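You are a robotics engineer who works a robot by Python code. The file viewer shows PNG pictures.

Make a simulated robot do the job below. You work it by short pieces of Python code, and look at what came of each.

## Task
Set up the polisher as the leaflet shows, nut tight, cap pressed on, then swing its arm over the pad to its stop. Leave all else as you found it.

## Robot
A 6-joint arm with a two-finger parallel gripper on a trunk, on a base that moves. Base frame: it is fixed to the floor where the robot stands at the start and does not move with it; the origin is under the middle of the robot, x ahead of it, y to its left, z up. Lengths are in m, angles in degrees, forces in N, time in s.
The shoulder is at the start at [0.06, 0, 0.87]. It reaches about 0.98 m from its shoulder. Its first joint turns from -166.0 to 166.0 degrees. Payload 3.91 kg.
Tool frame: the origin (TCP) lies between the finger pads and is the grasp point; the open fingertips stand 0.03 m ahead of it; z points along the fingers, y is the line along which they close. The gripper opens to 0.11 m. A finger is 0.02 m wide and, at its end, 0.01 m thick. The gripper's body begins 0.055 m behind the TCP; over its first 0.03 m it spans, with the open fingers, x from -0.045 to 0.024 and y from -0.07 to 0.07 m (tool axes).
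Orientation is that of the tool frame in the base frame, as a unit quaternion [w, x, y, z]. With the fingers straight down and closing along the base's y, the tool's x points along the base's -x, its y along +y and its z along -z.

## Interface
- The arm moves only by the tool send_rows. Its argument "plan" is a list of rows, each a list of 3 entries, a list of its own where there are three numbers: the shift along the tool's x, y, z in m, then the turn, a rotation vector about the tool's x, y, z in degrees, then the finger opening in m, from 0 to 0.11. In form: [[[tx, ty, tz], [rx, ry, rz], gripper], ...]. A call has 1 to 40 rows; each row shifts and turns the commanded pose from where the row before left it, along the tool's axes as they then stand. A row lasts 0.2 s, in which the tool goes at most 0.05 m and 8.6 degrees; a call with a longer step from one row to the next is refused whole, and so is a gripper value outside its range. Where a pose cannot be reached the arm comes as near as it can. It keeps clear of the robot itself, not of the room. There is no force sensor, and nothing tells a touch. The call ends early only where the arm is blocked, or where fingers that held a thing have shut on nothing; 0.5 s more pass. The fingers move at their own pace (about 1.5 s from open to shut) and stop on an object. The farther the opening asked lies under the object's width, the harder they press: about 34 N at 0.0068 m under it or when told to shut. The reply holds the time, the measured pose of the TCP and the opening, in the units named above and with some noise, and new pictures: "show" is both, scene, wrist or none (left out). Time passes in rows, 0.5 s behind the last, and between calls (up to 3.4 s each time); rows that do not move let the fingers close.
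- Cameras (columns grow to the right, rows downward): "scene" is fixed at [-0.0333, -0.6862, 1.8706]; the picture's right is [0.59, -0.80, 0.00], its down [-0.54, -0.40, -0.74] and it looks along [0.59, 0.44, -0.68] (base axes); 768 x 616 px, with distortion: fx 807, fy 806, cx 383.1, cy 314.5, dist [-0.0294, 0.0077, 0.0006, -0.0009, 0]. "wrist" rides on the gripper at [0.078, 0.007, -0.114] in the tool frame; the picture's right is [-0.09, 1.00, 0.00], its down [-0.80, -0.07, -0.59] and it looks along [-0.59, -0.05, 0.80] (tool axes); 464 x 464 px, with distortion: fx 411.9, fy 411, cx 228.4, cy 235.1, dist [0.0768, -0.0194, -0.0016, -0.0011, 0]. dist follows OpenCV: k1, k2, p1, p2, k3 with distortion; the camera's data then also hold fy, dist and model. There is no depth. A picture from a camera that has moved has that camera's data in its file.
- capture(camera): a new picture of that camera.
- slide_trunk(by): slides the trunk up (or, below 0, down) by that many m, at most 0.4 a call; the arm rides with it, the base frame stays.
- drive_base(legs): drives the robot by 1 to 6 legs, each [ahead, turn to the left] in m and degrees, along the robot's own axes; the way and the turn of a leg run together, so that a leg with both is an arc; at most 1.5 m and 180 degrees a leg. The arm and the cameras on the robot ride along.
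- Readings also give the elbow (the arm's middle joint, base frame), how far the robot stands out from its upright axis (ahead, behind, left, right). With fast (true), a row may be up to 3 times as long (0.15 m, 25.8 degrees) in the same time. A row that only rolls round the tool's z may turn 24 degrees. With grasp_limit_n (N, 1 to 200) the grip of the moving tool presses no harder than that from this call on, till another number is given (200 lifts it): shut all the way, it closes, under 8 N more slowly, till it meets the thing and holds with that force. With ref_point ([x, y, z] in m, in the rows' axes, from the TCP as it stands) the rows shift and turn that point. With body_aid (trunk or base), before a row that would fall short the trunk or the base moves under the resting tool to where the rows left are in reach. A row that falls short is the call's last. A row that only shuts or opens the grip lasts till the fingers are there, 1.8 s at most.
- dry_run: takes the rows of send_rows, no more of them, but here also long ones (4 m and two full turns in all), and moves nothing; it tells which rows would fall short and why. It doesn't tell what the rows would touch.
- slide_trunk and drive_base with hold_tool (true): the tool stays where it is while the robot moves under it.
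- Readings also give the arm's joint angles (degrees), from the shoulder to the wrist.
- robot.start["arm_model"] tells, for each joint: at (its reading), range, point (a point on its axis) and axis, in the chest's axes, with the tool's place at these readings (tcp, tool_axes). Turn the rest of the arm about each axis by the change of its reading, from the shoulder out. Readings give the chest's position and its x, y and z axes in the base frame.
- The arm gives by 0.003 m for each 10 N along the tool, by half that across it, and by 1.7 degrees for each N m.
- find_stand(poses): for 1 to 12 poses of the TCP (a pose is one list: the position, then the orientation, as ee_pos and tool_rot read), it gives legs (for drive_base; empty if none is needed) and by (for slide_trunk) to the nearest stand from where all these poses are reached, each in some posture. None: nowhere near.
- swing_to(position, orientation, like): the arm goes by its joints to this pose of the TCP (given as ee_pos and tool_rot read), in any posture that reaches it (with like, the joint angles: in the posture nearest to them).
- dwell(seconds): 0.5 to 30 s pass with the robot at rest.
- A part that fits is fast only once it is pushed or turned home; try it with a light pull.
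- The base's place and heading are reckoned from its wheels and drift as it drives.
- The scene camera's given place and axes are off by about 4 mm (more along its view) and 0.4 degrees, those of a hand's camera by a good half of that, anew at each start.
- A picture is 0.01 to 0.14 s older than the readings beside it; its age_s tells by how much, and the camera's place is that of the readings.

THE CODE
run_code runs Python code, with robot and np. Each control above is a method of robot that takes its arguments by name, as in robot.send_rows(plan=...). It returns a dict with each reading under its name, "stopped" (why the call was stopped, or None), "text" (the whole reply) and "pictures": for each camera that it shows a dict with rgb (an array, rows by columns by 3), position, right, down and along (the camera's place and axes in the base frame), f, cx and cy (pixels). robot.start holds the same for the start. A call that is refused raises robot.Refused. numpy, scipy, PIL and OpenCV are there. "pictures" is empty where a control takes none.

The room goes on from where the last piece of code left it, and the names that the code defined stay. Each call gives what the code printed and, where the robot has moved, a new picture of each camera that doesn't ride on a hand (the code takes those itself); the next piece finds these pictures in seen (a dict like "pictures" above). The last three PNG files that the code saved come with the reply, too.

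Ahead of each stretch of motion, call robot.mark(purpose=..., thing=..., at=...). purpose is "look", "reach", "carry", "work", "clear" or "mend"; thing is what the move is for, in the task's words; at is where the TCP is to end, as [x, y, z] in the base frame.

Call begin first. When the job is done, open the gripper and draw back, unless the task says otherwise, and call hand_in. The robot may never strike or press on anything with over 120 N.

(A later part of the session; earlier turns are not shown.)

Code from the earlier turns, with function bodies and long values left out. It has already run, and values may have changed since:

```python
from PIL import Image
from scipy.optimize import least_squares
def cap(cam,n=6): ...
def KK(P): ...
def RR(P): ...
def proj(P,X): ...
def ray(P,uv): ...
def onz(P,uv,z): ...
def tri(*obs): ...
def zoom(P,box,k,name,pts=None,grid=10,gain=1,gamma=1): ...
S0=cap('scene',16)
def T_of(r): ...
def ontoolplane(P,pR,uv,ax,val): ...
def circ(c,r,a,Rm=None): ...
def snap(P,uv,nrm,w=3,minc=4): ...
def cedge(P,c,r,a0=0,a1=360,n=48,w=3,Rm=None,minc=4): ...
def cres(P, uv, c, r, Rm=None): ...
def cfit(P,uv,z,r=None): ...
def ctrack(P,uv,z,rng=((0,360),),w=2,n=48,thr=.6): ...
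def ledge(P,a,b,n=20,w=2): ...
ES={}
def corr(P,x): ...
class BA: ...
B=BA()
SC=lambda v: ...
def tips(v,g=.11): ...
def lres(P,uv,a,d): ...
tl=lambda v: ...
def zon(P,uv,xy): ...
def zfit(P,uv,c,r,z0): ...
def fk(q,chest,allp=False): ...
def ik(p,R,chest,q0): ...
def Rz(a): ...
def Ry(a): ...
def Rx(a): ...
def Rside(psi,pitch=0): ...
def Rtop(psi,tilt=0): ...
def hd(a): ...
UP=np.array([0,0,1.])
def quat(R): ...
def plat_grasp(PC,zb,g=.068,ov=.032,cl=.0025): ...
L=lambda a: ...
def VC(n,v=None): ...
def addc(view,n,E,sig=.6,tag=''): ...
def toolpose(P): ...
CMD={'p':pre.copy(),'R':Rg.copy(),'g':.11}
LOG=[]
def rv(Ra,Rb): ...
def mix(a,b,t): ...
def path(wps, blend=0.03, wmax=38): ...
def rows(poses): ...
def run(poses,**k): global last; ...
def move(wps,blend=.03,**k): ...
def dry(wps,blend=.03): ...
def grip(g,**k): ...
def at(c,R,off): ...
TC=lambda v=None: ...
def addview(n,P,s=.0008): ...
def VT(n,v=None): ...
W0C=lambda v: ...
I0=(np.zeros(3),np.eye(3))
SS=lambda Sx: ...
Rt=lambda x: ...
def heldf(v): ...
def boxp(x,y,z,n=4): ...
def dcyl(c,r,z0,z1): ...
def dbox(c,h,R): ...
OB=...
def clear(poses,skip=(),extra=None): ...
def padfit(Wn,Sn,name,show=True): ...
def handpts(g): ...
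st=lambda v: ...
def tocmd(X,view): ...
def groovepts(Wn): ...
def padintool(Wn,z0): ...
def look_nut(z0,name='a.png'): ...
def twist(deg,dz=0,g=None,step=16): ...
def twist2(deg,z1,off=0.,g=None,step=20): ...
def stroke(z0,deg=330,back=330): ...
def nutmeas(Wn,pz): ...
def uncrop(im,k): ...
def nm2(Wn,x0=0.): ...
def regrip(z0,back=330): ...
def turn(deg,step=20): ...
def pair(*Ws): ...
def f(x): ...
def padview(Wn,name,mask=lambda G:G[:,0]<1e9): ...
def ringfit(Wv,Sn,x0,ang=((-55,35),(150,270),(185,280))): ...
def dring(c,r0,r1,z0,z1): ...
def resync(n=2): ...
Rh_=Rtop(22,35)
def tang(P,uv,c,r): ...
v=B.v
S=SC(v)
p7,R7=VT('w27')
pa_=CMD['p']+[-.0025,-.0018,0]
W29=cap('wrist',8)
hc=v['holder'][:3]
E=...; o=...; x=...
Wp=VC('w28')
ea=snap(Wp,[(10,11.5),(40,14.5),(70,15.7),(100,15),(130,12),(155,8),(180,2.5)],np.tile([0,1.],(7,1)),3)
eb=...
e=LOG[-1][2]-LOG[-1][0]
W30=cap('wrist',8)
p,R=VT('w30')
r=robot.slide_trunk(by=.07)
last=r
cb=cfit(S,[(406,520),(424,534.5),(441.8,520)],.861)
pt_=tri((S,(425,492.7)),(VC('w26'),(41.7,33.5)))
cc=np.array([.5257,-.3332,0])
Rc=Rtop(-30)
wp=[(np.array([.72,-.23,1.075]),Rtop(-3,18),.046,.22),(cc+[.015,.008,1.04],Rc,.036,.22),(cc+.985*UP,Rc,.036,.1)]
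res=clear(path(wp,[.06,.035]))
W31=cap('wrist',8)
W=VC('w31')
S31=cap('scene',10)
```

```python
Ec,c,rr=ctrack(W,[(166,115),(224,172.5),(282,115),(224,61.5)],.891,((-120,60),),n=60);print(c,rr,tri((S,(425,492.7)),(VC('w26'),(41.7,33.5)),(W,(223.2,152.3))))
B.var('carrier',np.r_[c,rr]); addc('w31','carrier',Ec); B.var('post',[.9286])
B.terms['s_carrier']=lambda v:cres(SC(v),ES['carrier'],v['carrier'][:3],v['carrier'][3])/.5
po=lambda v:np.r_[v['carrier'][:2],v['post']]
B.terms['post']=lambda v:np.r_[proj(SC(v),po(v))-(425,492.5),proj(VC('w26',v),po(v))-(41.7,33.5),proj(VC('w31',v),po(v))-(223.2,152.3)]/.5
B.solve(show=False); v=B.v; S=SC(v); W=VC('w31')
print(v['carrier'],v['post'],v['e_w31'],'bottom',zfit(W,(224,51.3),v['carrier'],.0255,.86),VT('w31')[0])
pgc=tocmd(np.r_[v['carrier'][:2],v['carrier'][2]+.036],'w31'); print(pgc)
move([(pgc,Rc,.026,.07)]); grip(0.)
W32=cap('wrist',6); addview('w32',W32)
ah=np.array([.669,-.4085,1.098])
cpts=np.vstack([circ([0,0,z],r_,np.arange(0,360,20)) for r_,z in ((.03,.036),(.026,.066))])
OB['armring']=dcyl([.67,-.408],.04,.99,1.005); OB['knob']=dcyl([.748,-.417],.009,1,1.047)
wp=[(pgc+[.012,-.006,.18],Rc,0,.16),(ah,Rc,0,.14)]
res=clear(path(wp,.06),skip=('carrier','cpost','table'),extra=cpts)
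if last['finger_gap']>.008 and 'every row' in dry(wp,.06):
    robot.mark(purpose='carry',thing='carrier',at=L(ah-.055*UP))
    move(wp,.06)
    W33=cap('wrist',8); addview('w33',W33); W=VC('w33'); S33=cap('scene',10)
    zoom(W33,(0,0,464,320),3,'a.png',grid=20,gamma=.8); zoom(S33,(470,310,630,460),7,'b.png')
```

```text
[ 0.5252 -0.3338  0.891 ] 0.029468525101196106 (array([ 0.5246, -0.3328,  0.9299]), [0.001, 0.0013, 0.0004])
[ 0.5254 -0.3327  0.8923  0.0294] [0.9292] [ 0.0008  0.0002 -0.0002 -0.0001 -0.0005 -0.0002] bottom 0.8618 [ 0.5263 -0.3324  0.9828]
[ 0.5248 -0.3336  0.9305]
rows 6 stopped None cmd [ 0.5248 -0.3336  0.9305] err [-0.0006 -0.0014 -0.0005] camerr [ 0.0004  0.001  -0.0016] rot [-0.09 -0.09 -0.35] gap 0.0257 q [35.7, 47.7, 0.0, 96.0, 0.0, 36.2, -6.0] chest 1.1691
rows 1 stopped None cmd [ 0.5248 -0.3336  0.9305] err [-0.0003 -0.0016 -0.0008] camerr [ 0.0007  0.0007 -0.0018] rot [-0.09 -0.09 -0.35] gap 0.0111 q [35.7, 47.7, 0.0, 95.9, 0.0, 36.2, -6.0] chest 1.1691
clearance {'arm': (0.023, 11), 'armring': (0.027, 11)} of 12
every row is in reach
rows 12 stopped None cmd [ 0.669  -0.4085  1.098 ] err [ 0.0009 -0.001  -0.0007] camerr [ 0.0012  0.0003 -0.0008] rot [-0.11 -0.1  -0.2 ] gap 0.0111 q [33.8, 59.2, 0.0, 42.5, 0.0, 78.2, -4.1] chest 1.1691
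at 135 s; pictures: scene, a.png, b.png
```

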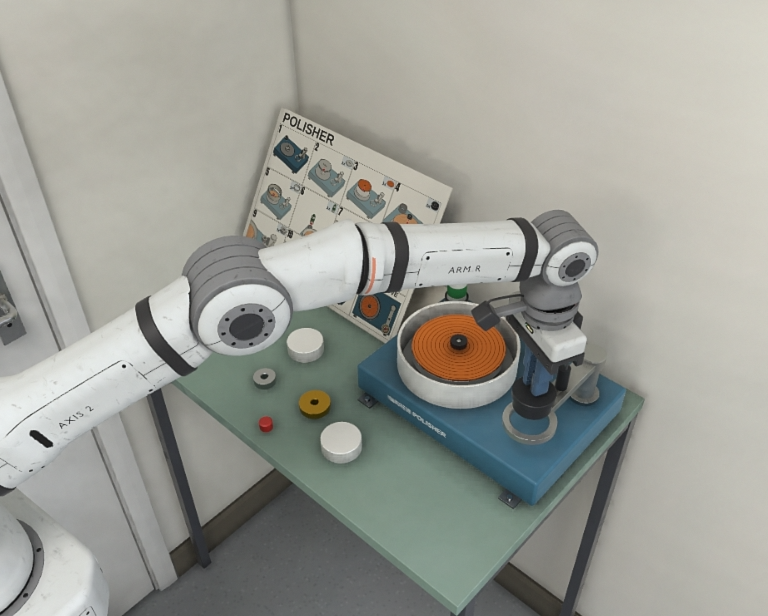

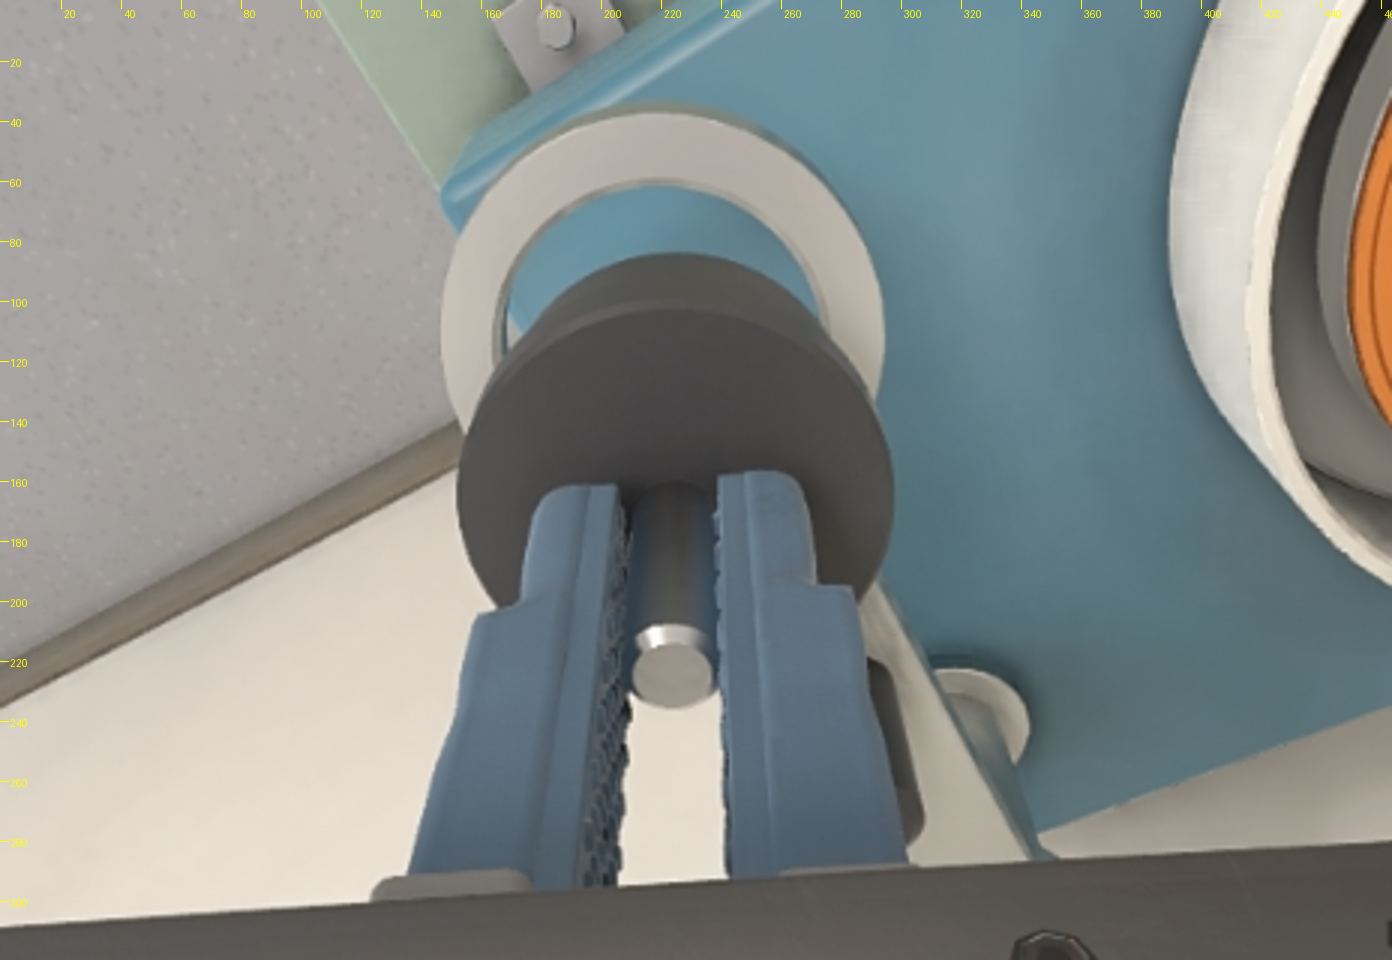

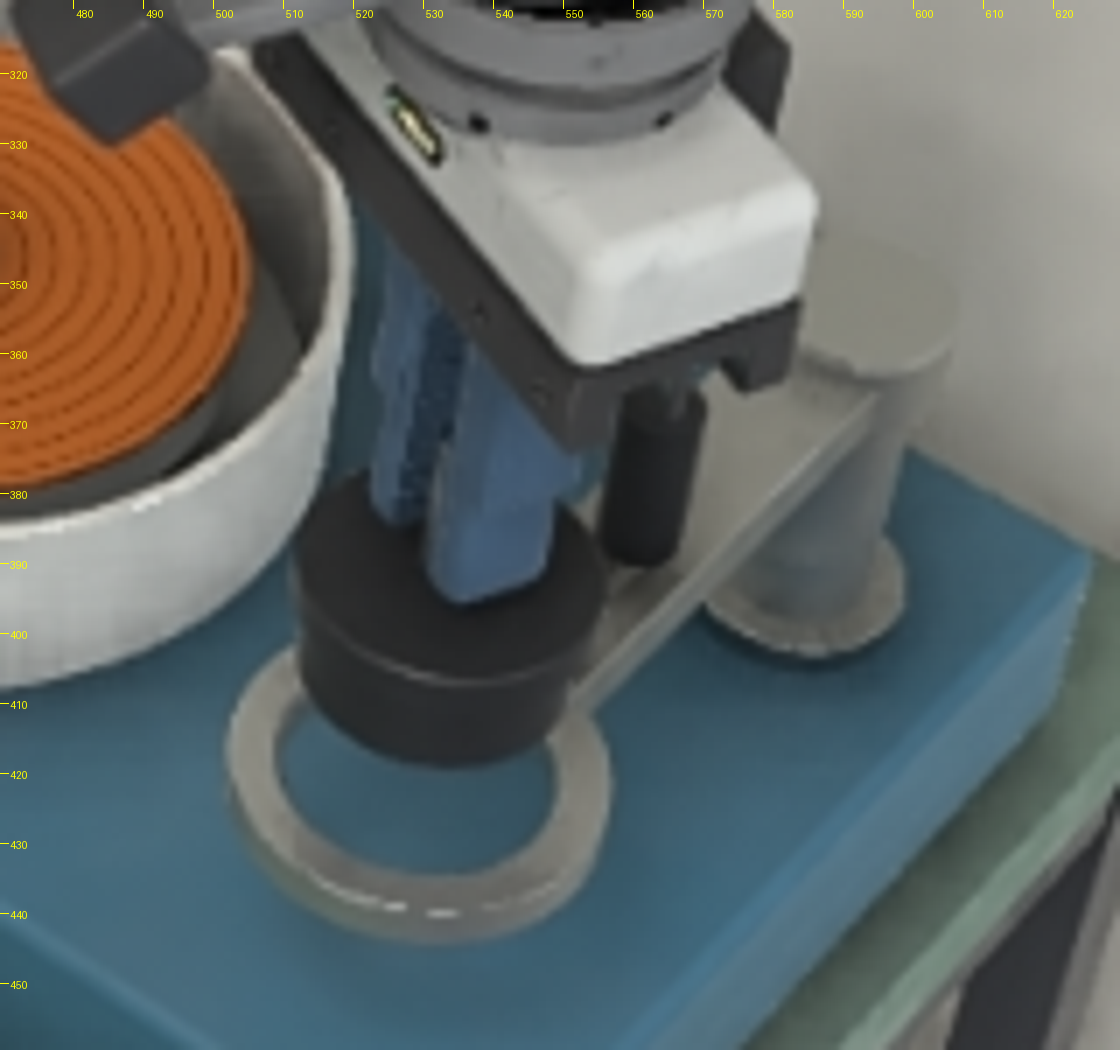

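```python
Ea,c,rr=ctrack(W,[(146.3,110),(170,55),(220,37),(275,58),(294.3,110),(152,138)],1.002,((40,265),),n=100);print('outer',c,rr,len(Ea))
Eai,ci,ri=ctrack(W,[(169,105),(185,74),(220,61),(257,75),(272,103)],1.0005,((75,225),),n=80);print('inner',ci,ri)
B.var('armo',np.r_[c,rr]); addc('w33','armo',Ea,.5)
B.var('armi',[.028]); 
B.terms['s_armo']=lambda v:np.r_[cres(SC(v),ES['armo'],v['armo'][:3],v['armo'][3]),cres(SC(v),ES['armi'],v['armo'][:3],v['armi'][0])]/.5
B.solve(show=False); v=B.v; S=SC(v); W=VC('w33'); p,R=VT('w33'); print(v['armo'],v['armi'],v['e_w33'],p)
T={**TC(),'rgb':W33['rgb']}
x=np.array([0,0,.036])
for w in (3,1.5):
    E=np.vstack([cedge(T,x,.0294,70,115,14,w),cedge(T,x,.0294,-115,-70,14,w)]); o=least_squares(lambda x:cres(T,E,x,v['carrier'][3]+.0001),x,x_scale=.001,loss='soft_l1',f_scale=.3);x=o.x
print('flange in tool',x,'post top',ontoolplane(T,I0,[(223.6,224.8)],2,x[2]-.037),'from grasp',VT('w32')[1].T@(v['carrier'][:3]-VT('w32')[0]))
Eb,cbm,rbm=ctrack(T,[(178,104),(224,83.7),(270,103)],x[2]+.0305,((-55,55),),n=100);print('bottom',cbm,rbm)
print('ring in tool',R.T@(v['armo'][:3]-p),'inner r',cfit(W,Eai,v['armo'][2]-.0015)[:2])
```

```text
outer [ 0.6689 -0.4106  1.002 ] 0.038059046532511846 59
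inner [ 0.6691 -0.4109  1.0005] 0.027806650234115368
[ 0.6676 -0.409   1.0049  0.0376] [0.0287] [ 0.0005 -0.0005 -0.0005 -0.0005 -0.0001  0.    ] [ 0.6698 -0.4073  1.0973]
flange in tool [-0.0005 -0.      0.0379] post top [[-0.0013  0.      0.0009]] from grasp [-0.0002 -0.0001  0.037 ]
bottom [-0.0019 -0.0002  0.0684] 0.02721731078234771
ring in tool [ 0.0012 -0.0028  0.0924] inner r (array([ 0.6679, -0.4094,  1.0034]), np.float64(0.027474491479854212))
at 135 s; pictures: none, as the robot has not moved
```

```python
d=np.r_[.6677,-.4092,v['armo'][2]]-(p+R@[-.0006,0,.055]); pa_=CMD['p']+[d[0],d[1],0]; print(d)
move([(pa_-.014*UP,Rc,0,.04),(pa_-.031*UP,Rc,0,.025)],.004)
if (LOG[-1][2]-LOG[-1][0])[2]<.002:
    move([(pa_-.0525*UP,Rc,0,.025)])
W34=cap('wrist',8); addview('w34',W34); W=VC('w34'); S34=cap('scene',10)
zoom(W34,(0,0,464,320),3,'a.png',grid=20,gamma=.8,pts=proj(W,circ(v['armo'][:3],v['armo'][3],np.arange(0,360,10)))); zoom(S34,(470,310,630,460),7,'b.png')
```

```text
[-0.0028 -0.0017 -0.0374]
rows 7 stopped None cmd [ 0.6662 -0.4102  1.067 ] err [ 0.0001  0.0001 -0.0005] camerr [ 0.0015  0.0013 -0.0015] rot [-0.32 -0.36 -0.37] gap 0.0111 q [34.2, 59.6, 0.0, 46.6, 0.2, 73.5, -4.5] chest 1.1691
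rows 6 stopped None cmd [ 0.6662 -0.4102  1.0455] err [-0.0002 -0.0008  0.0062] camerr [0.0011 0.0007 0.0052] rot [-0.2  -0.42 -0.29] gap 0.0111 q [34.1, 60.6, 0.0, 47.1, 0.1, 72.0, -4.5] chest 1.1683
at 139 s; pictures: scene, a.png, b.png
```

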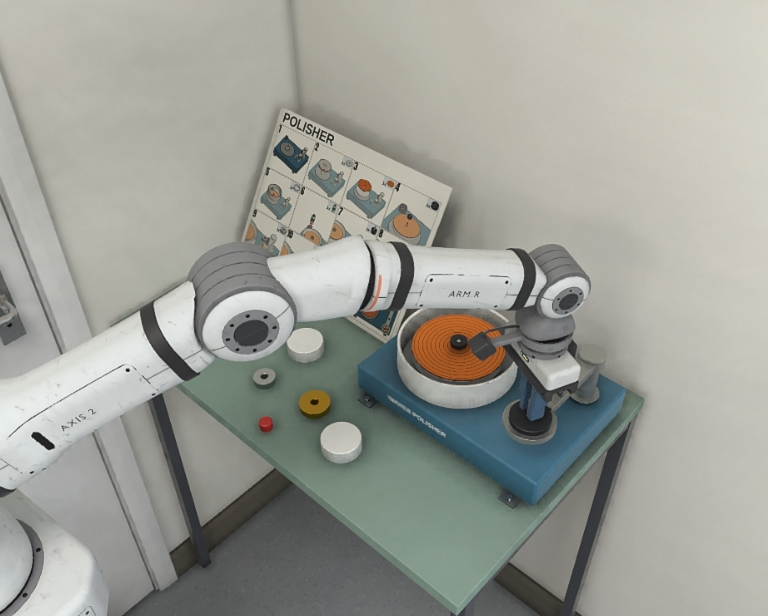

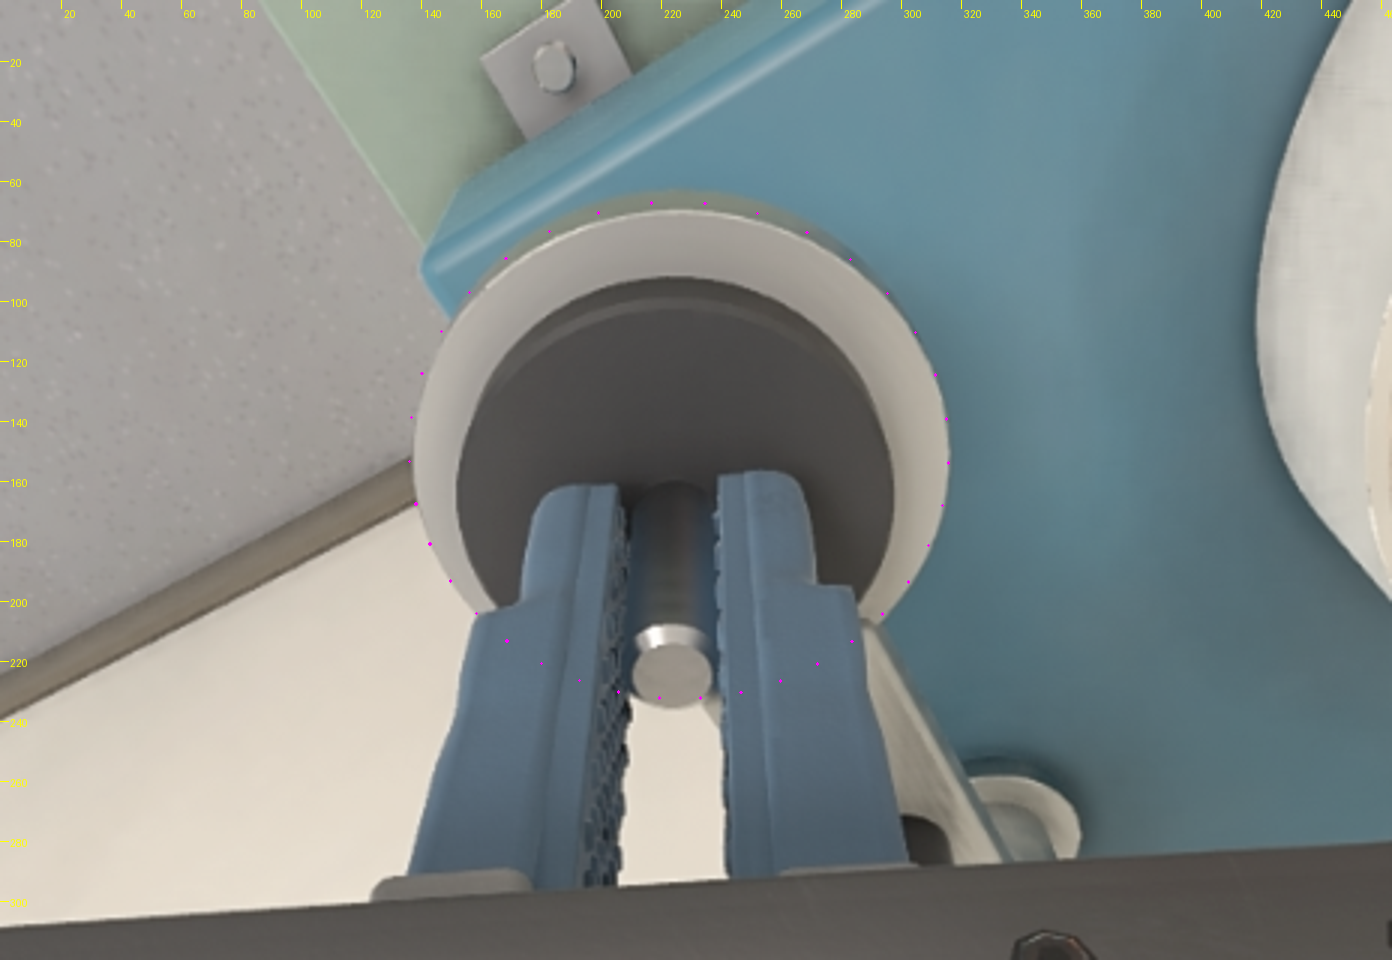

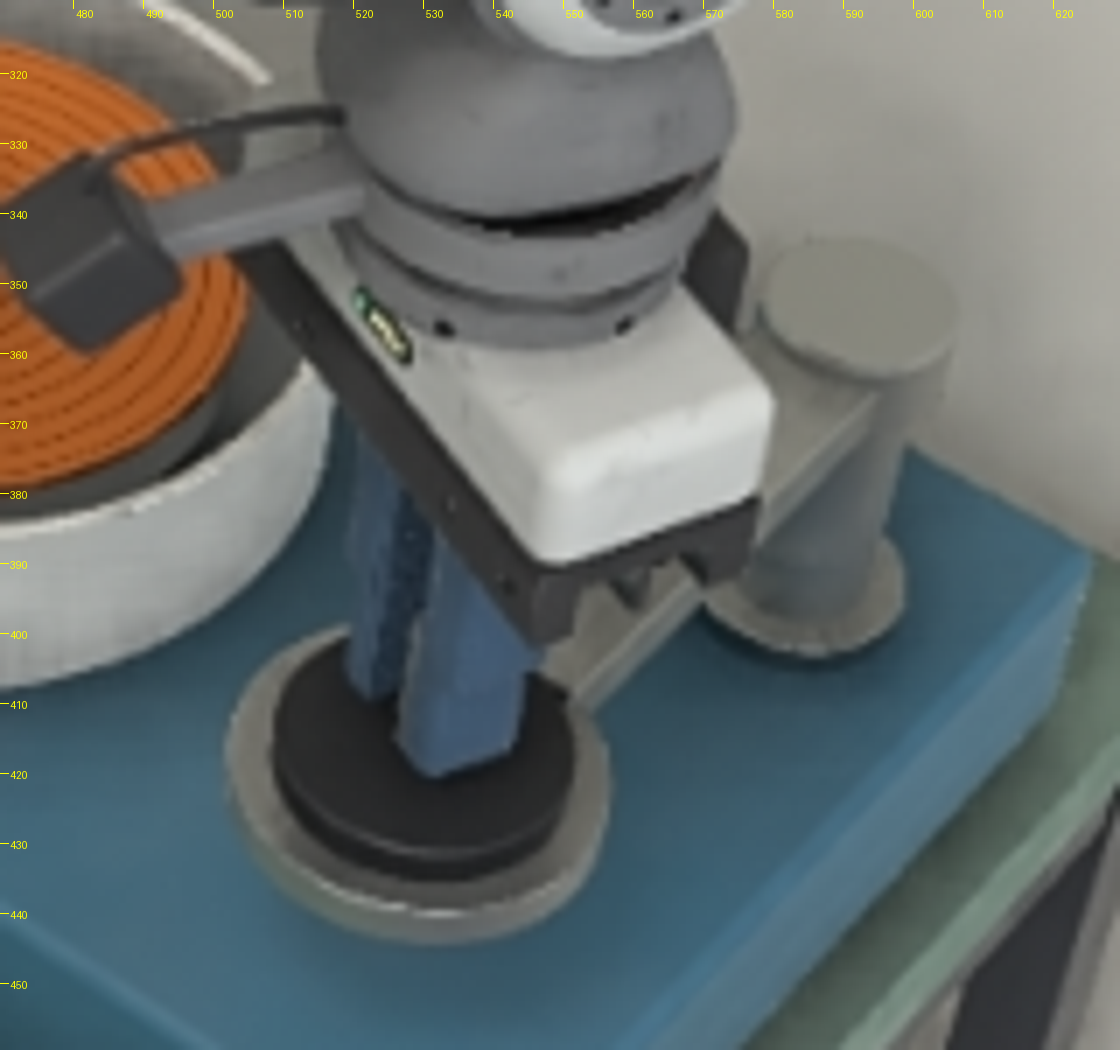

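```python
T={**TC(),'rgb':W34['rgb']}; x=np.array([-.001,0,.046])
for w in (3,1.5):
    E=cedge(T,x,.0376,-115,115,60,w); o=least_squares(lambda x:cres(T,E,x,v['armo'][3]),x,x_scale=.001,loss='soft_l1',f_scale=.3);x=o.x
print('ring in tool',x,'dark edge radius',np.linalg.norm(ontoolplane(T,I0,[(224,91.5),(190,100.5),(262,101.5)],2,x[2])-[-.0005,0,x[2]],axis=1))
c=v['carrier'][:3]
zoom(S0,(395,480,455,540),18,'a.png',gamma=.45,grid=5,pts=np.vstack([proj(S,circ(c-z*UP,.03,np.arange(120,300,8))) for z in (.008,)]))
```

```text
ring in tool [-0.0008  0.0006  0.0463] dark edge radius [0.0294 0.0292 0.0294]
at 139 s; pictures: a.png
```

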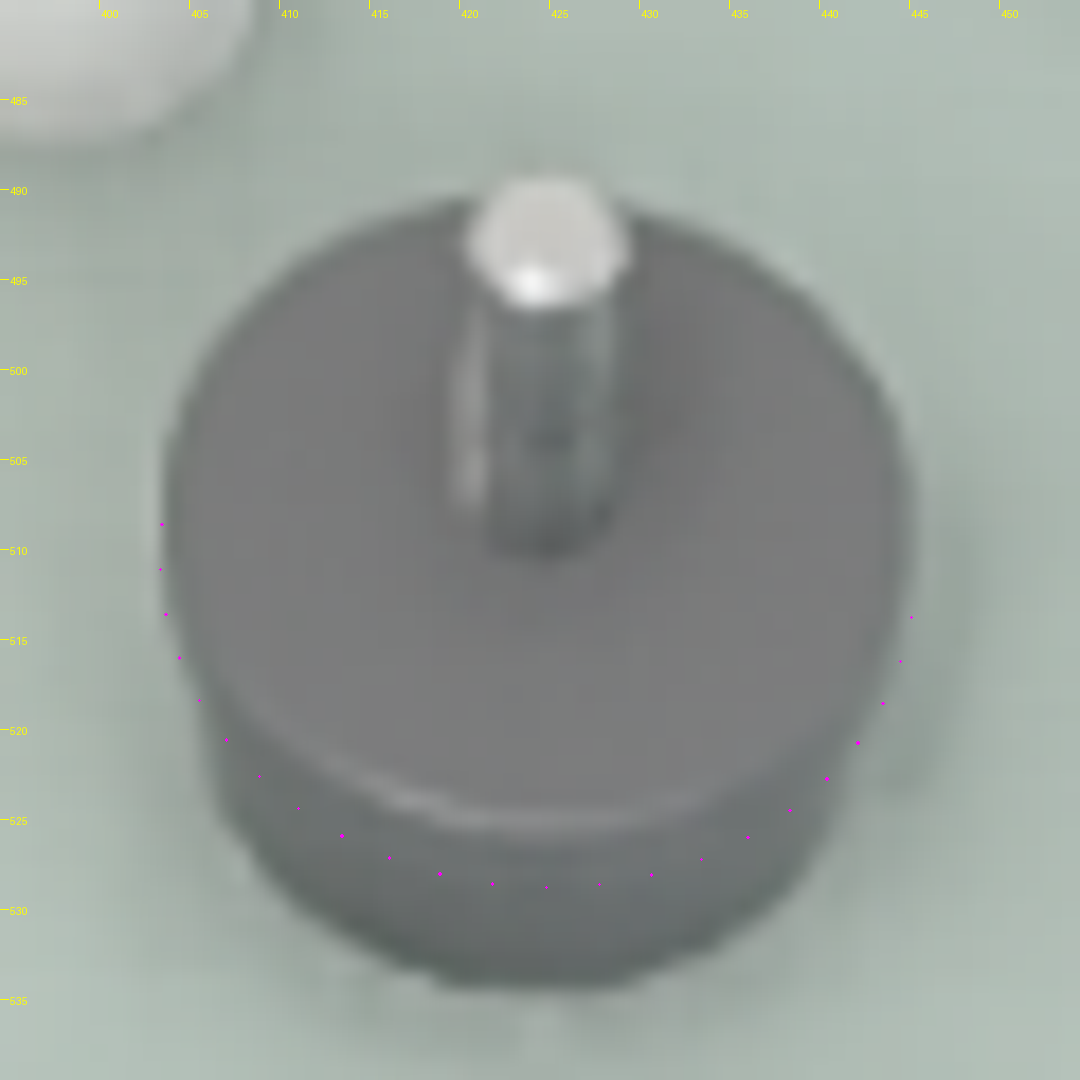

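```python
im=Image.new('RGB',(1520,1440)); im.paste(zoom(W33,(130,70,320,160),8,None,gain=1.6,gamma=.9),(0,0)); im.paste(zoom(W34,(130,70,320,160),8,None,gain=1.6,gamma=.9),(0,720)); im.save('a.png')
p,R=VT('w33'); c=p+R@[-.0005,0,.0378]
zoom(S33,(500,370,565,430),18,'b.png',gamma=.45,grid=5,pts=np.vstack([proj(S,circ(c-z*UP,.03,np.arange(100,300,10))) for z in (.008,)]))
zoom(S34,(495,395,565,450),18,'c.png',gamma=.5,grid=5)
print('bar end',onz(S,[(535.3,399),(551.5,409.3)],1.008)-v['armo'][:3])
```

```text
bar end [[ 0.0339  0.0098  0.0031]
 [ 0.0304 -0.0179  0.0031]]
at 139 s; pictures: a.png, b.png, c.png
```

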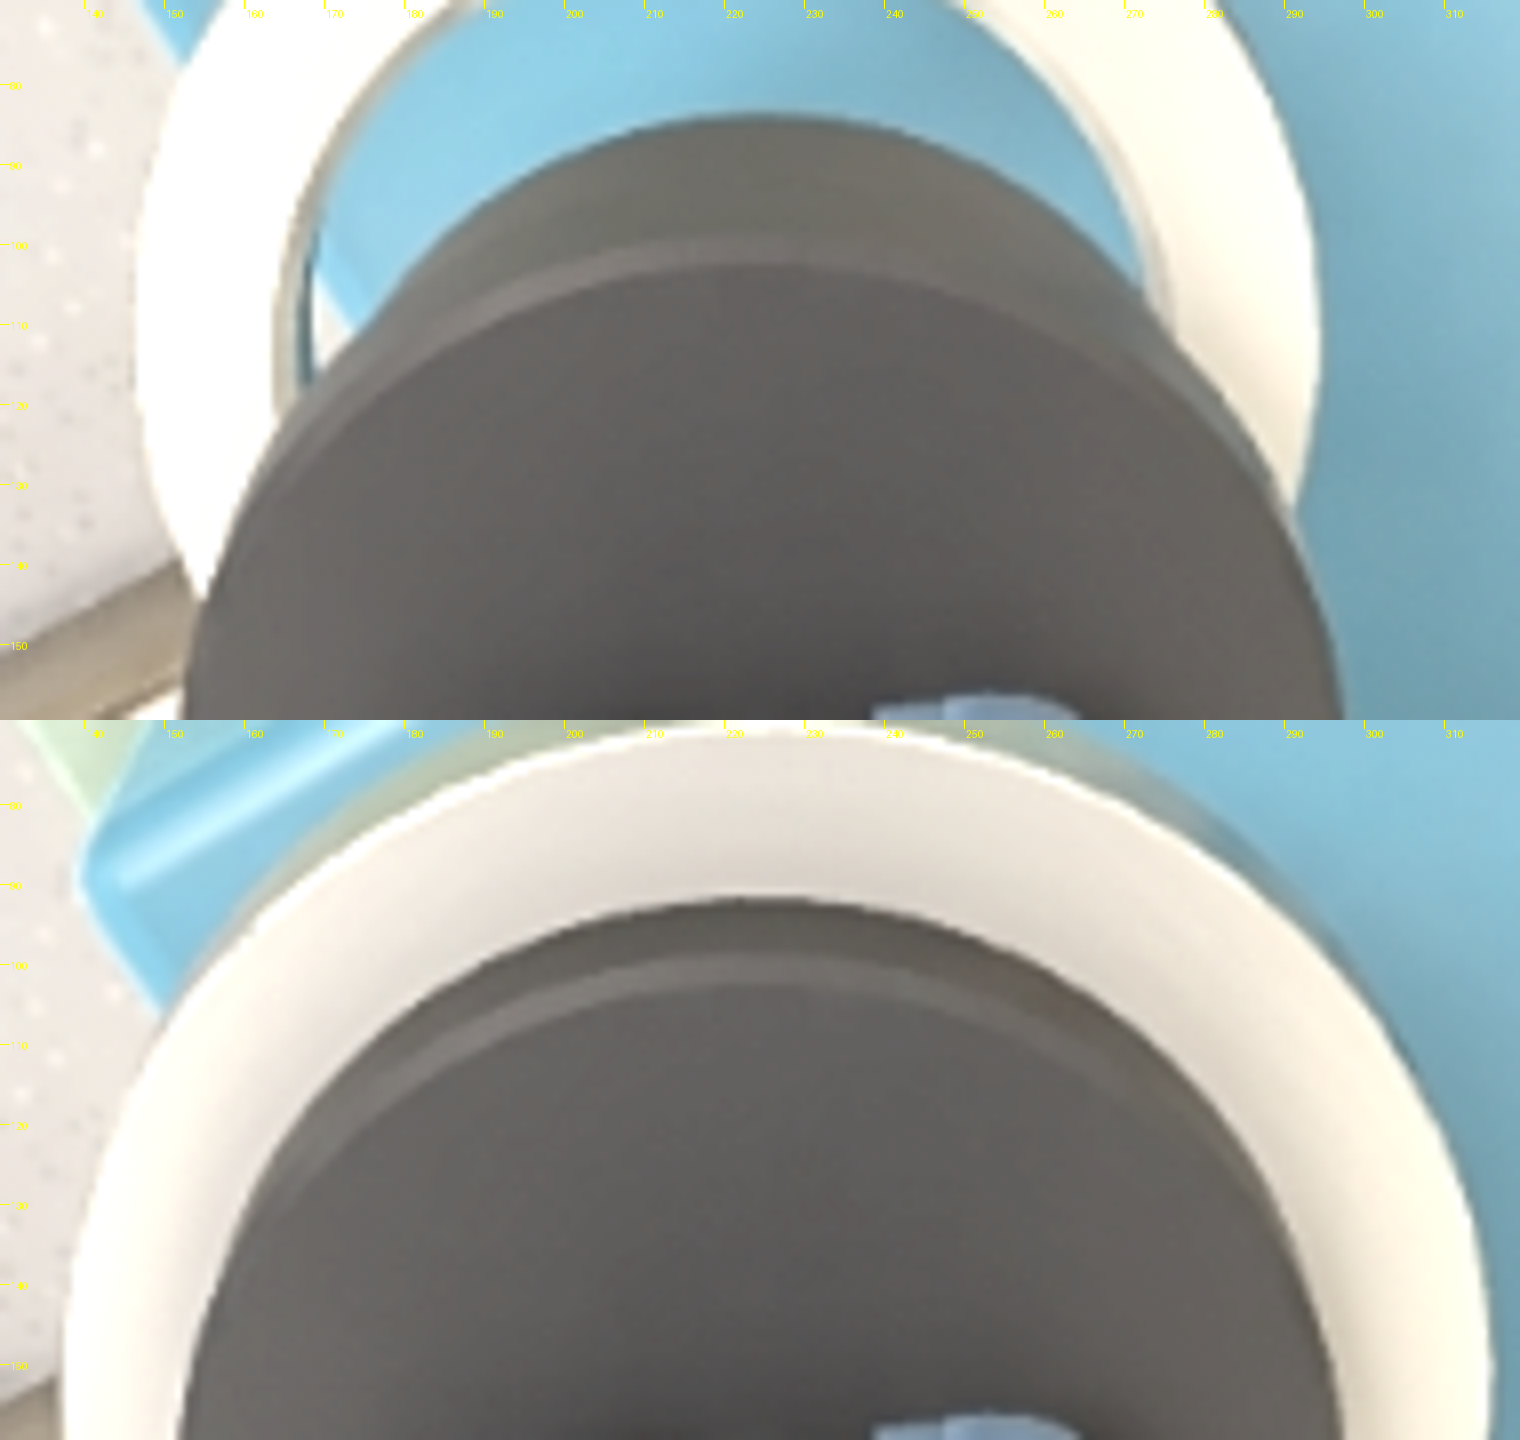

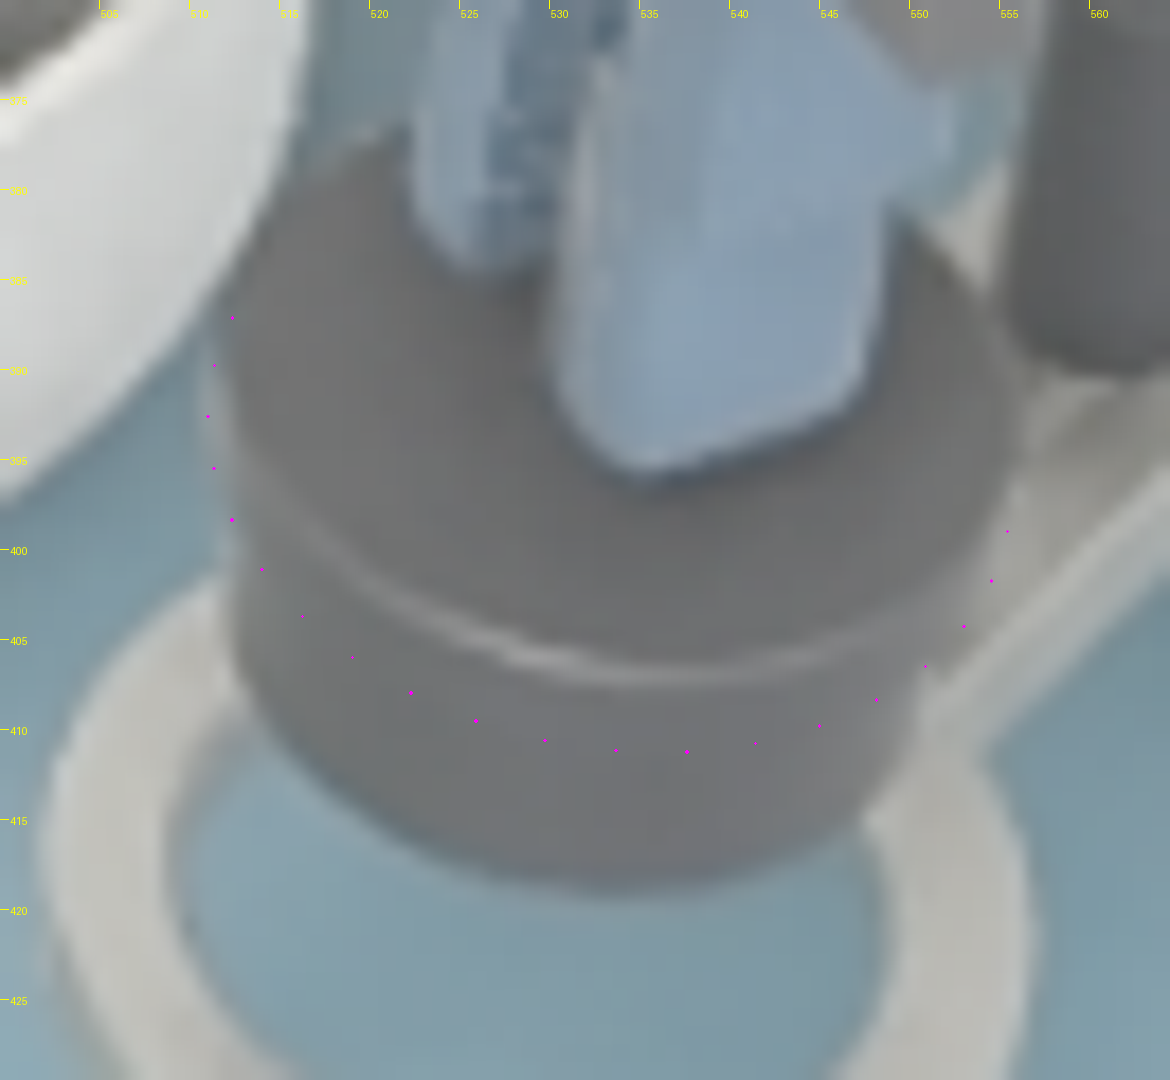

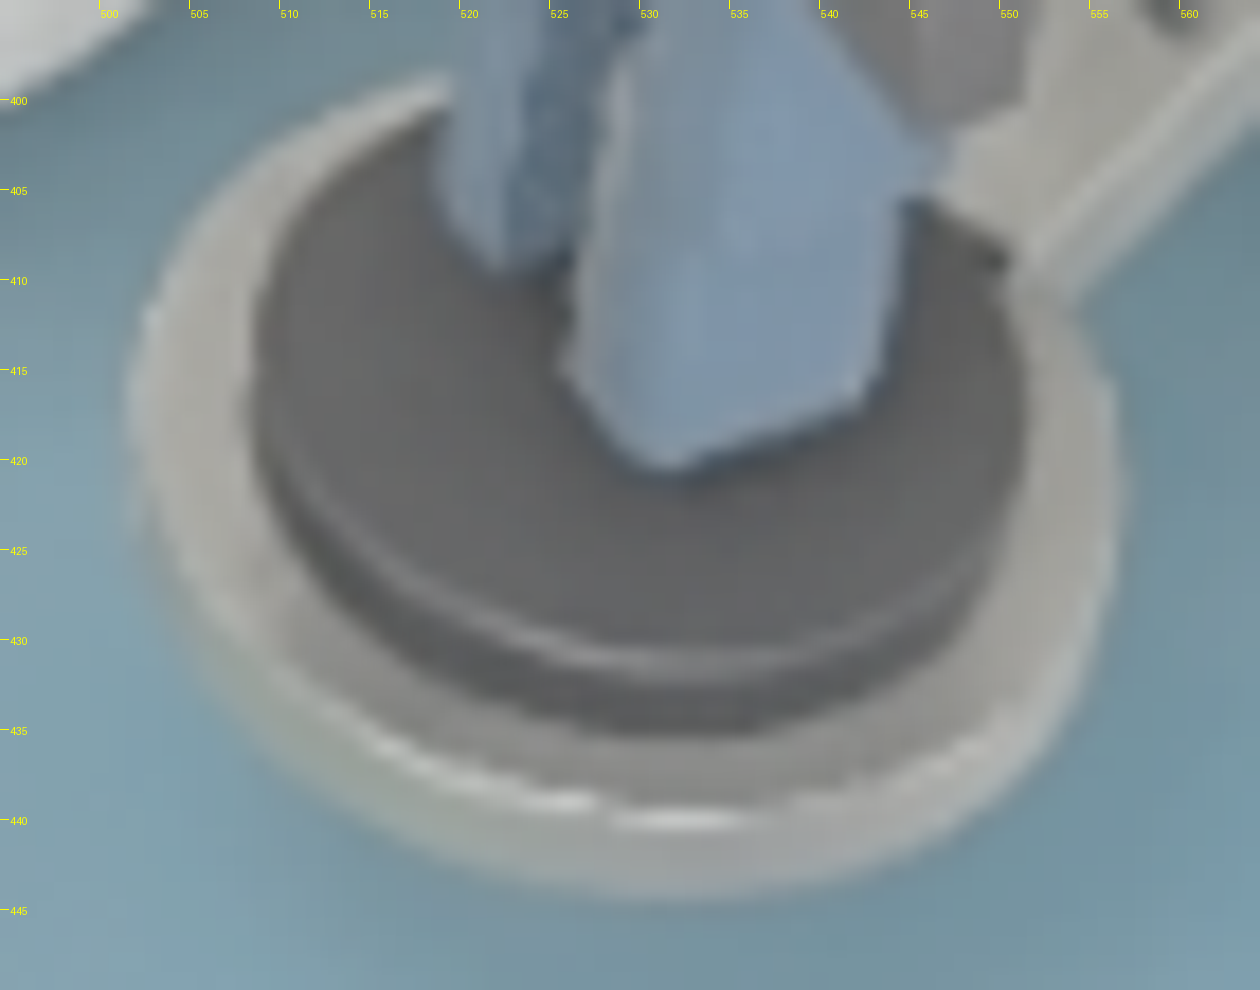

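```python
for k in ('carrier','cpost'): del OB[k]
AC=np.array([.6677,-.4092,0]); OB['head']=dcyl(AC,.03,.98,1.013); OB['post']=dcyl(AC,.006,1,1.051)
robot.mark(purpose='clear',thing='carrier',at=L(CMD['p']+.05*UP))
grip(.03)
yw=v['yw'][:3].copy()
robot.mark(purpose='reach',thing='brass weight',at=L(np.r_[yw[:2],.891]))
wp=[(CMD['p']+.06*UP,Rc,.066,.1),(np.array([.595,-.16,1.04]),Rc,.066,.24),(np.r_[yw[:2]+[-.0005,-.001],.945],Rc,.066,.15)]
res=clear(path(wp,[.02,.06])); move(wp,[.02,.06])
W35=cap('wrist',8); addview('w35',W35); W=VC('w35'); S35=cap('scene',10)
zoom(W35,(0,0,464,320),3,'a.png',grid=20,gamma=.8,pts=proj(W,circ(yw,.026,np.arange(0,360,10)))); zoom(S35,(470,310,630,460),7,'b.png',pts=proj(S,circ(AC+1.05*UP,.0045,np.arange(0,360,45))))
```

```text
rows 1 stopped None cmd [ 0.6662 -0.4102  1.0455] err [ 0.0009 -0.     -0.0016] camerr [ 0.0016 -0.0012 -0.0012] rot [-0.14 -0.17 -0.14] gap 0.0303 q [34.2, 60.9, 0.0, 47.4, 0.1, 71.6, -4.4] chest 1.1678
clearance {'arm': (0.0177, 0), 'armring': (0.0212, 0), 'head': (0.0133, 0), 'post': (0.0219, 3)} of 14
rows 14 stopped None cmd [ 0.5961 -0.0662  0.945 ] err [ 0.0005  0.0005 -0.0002] camerr [ 0.0009  0.0012 -0.0004] rot [-0.06 -0.23 -0.15] gap 0.0663 q [7.0, 43.0, 0.0, 102.9, 0.0, 34.0, 22.9] chest 1.1678
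at 143 s; pictures: scene, a.png, b.png
```

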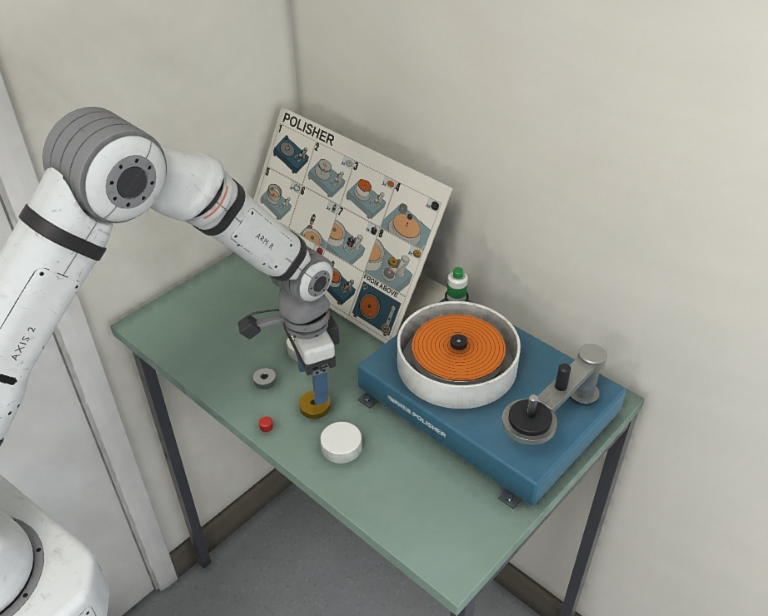

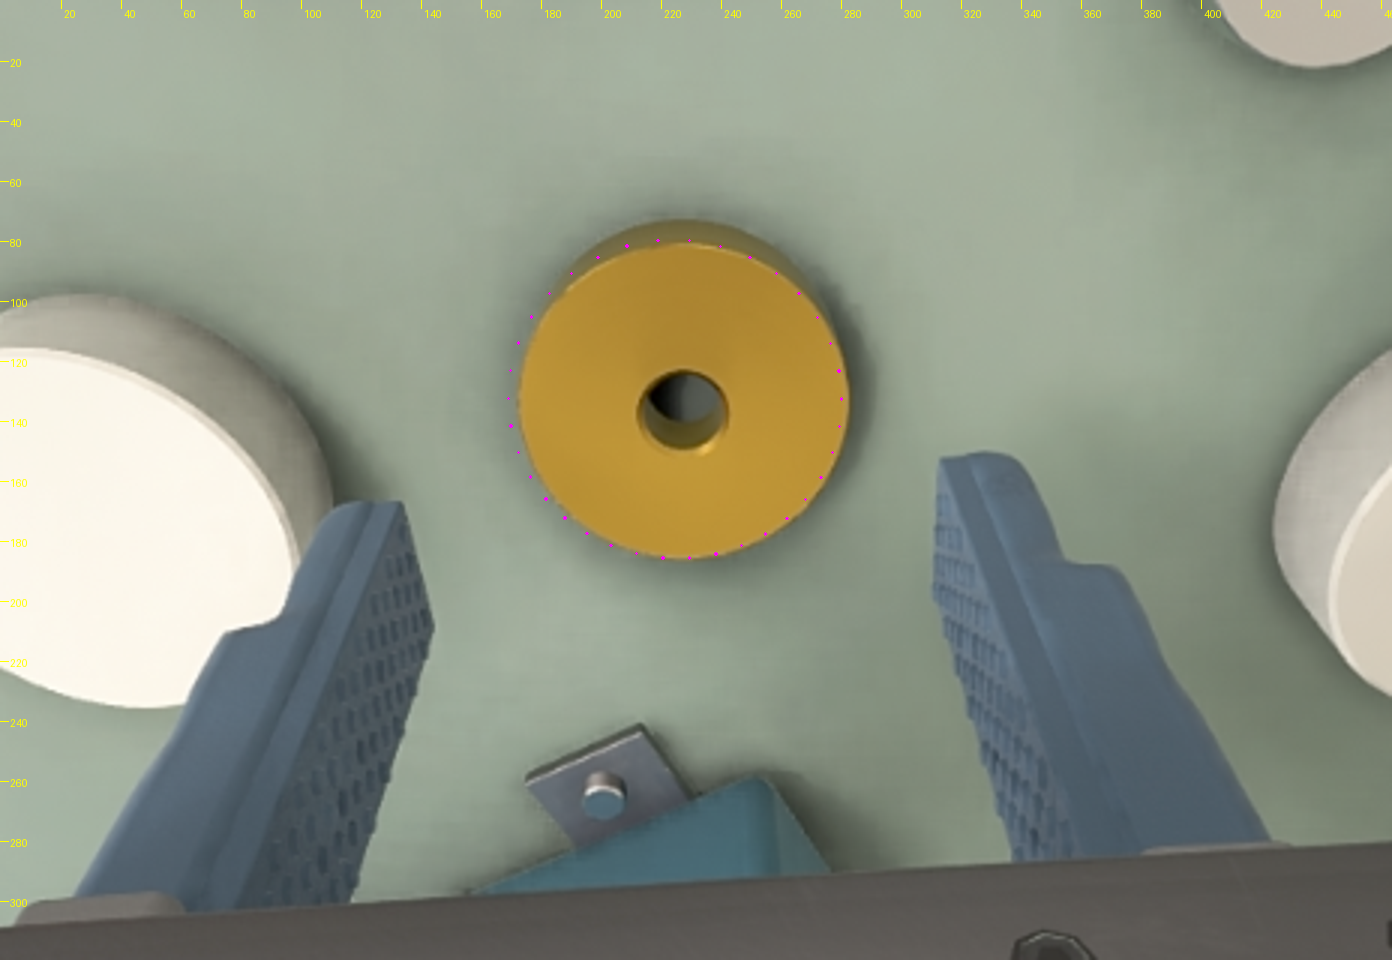

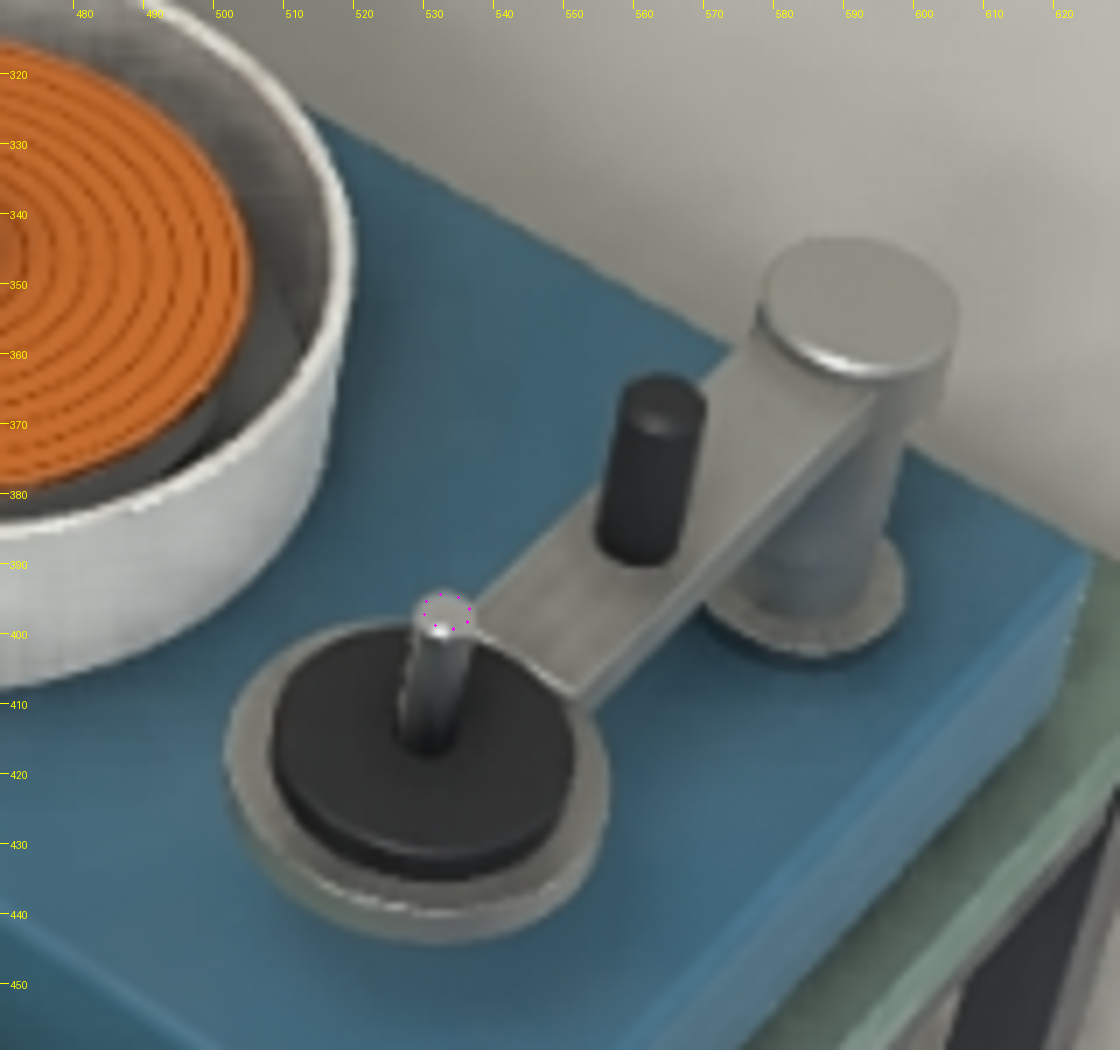

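```python
def intool(Wn,x0,r,rng,ws=(4,1.5),n=40):
    T={**TC(),'rgb':Wn['rgb']}; x=np.array(x0,float); Q=toolpose(Wn)[1].T@Rtop(np.degrees(np.arctan2(-toolpose(Wn)[1][1,0],-toolpose(Wn)[1][0,0])))
    for w in ws:
        E=np.vstack([cedge(T,x,r,a,b,n,w,Q) for a,b in rng]); o=least_squares(lambda x:cres(T,E,x,r,Q),x,x_scale=.001,loss='soft_l1',f_scale=.3);x=o.x
    print('  fit',x,len(E),round(float(np.median(abs(o.fun))),2)); return x
p,R=VT('w35'); print(R.T@(yw-p))
x=intool(W35,R.T@(yw-p)+[0,.0015,0],.0258,((70,290),))
pgw=CMD['p']+R@x+.018*UP; print(pgw)
assert abs(pgw[2]-.891)<.0025
pgw[2]=max(pgw[2],.8912)
move([(pgw,Rc,.066,.07)]); grip(0.)
W36=cap('wrist',4)
ah=np.array([.6668,-.4098,1.096])
wpts=circ([0,0,.03],.026,np.arange(0,360,20))
wp=[(pgw+[.003,-.01,.11],Rc,0,.15),(ah+[-.025,.08,.008],Rc,0,.24),(ah,Rc,0,.12)]
res=clear(path(wp,[.05,.04]),skip=('yw','table'),extra=wpts)
if last['finger_gap']>.045:
    robot.mark(purpose='carry',thing='brass weight',at=L(ah-.053*UP))
    move(wp,[.05,.04])
    W37=cap('wrist',8); addview('w37',W37); W=VC('w37'); p,R=VT('w37')
    zoom(W37,(0,0,464,320),3,'a.png',grid=20,gamma=.8)
    xr=intool(W37,R.T@(v['armo'][:3]-p),.0376,((-105,105),)); xw=intool(W37,[0,0,.018],.0258,((150,210),(40,60),(-60,-40)))
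```

```text
[ 0.0005 -0.0004  0.0705]
  fit [-0.0004  0.0009  0.0718] 40 0.17
[ 0.5972 -0.0658  0.8912]
rows 6 stopped None cmd [ 0.5972 -0.0658  0.8912] err [-0.002  -0.0001  0.0006] camerr [0.0008 0.0002 0.0013] rot [-0.21 -0.01 -0.13] gap 0.0663 q [7.0, 49.2, 0.0, 101.7, 0.1, 29.0, 22.8] chest 1.1678
rows 1 stopped None cmd [ 0.5972 -0.0658  0.8912] err [-0.0017 -0.      0.0004] camerr [0.0012 0.0002 0.0011] rot [-0.17 -0.   -0.16] gap 0.0513 q [7.0, 49.2, 0.0, 101.6, 0.0, 29.1, 22.8] chest 1.1678
clearance {'post': (0.017, 13)} of 14
rows 14 stopped None cmd [ 0.6668 -0.4098  1.096 ] err [-0.0001  0.0003 -0.0001] camerr [0.002  0.0012 0.    ] rot [-0.07 -0.18 -0.21] gap 0.0513 q [34.0, 59.0, 0.0, 43.2, 0.0, 77.7, -4.1] chest 1.1678
  fit [-0.     -0.0008  0.0914] 40 0.14
  fit [0.001  0.     0.0178] 103 0.08
at 150 s; pictures: scene, a.png
```

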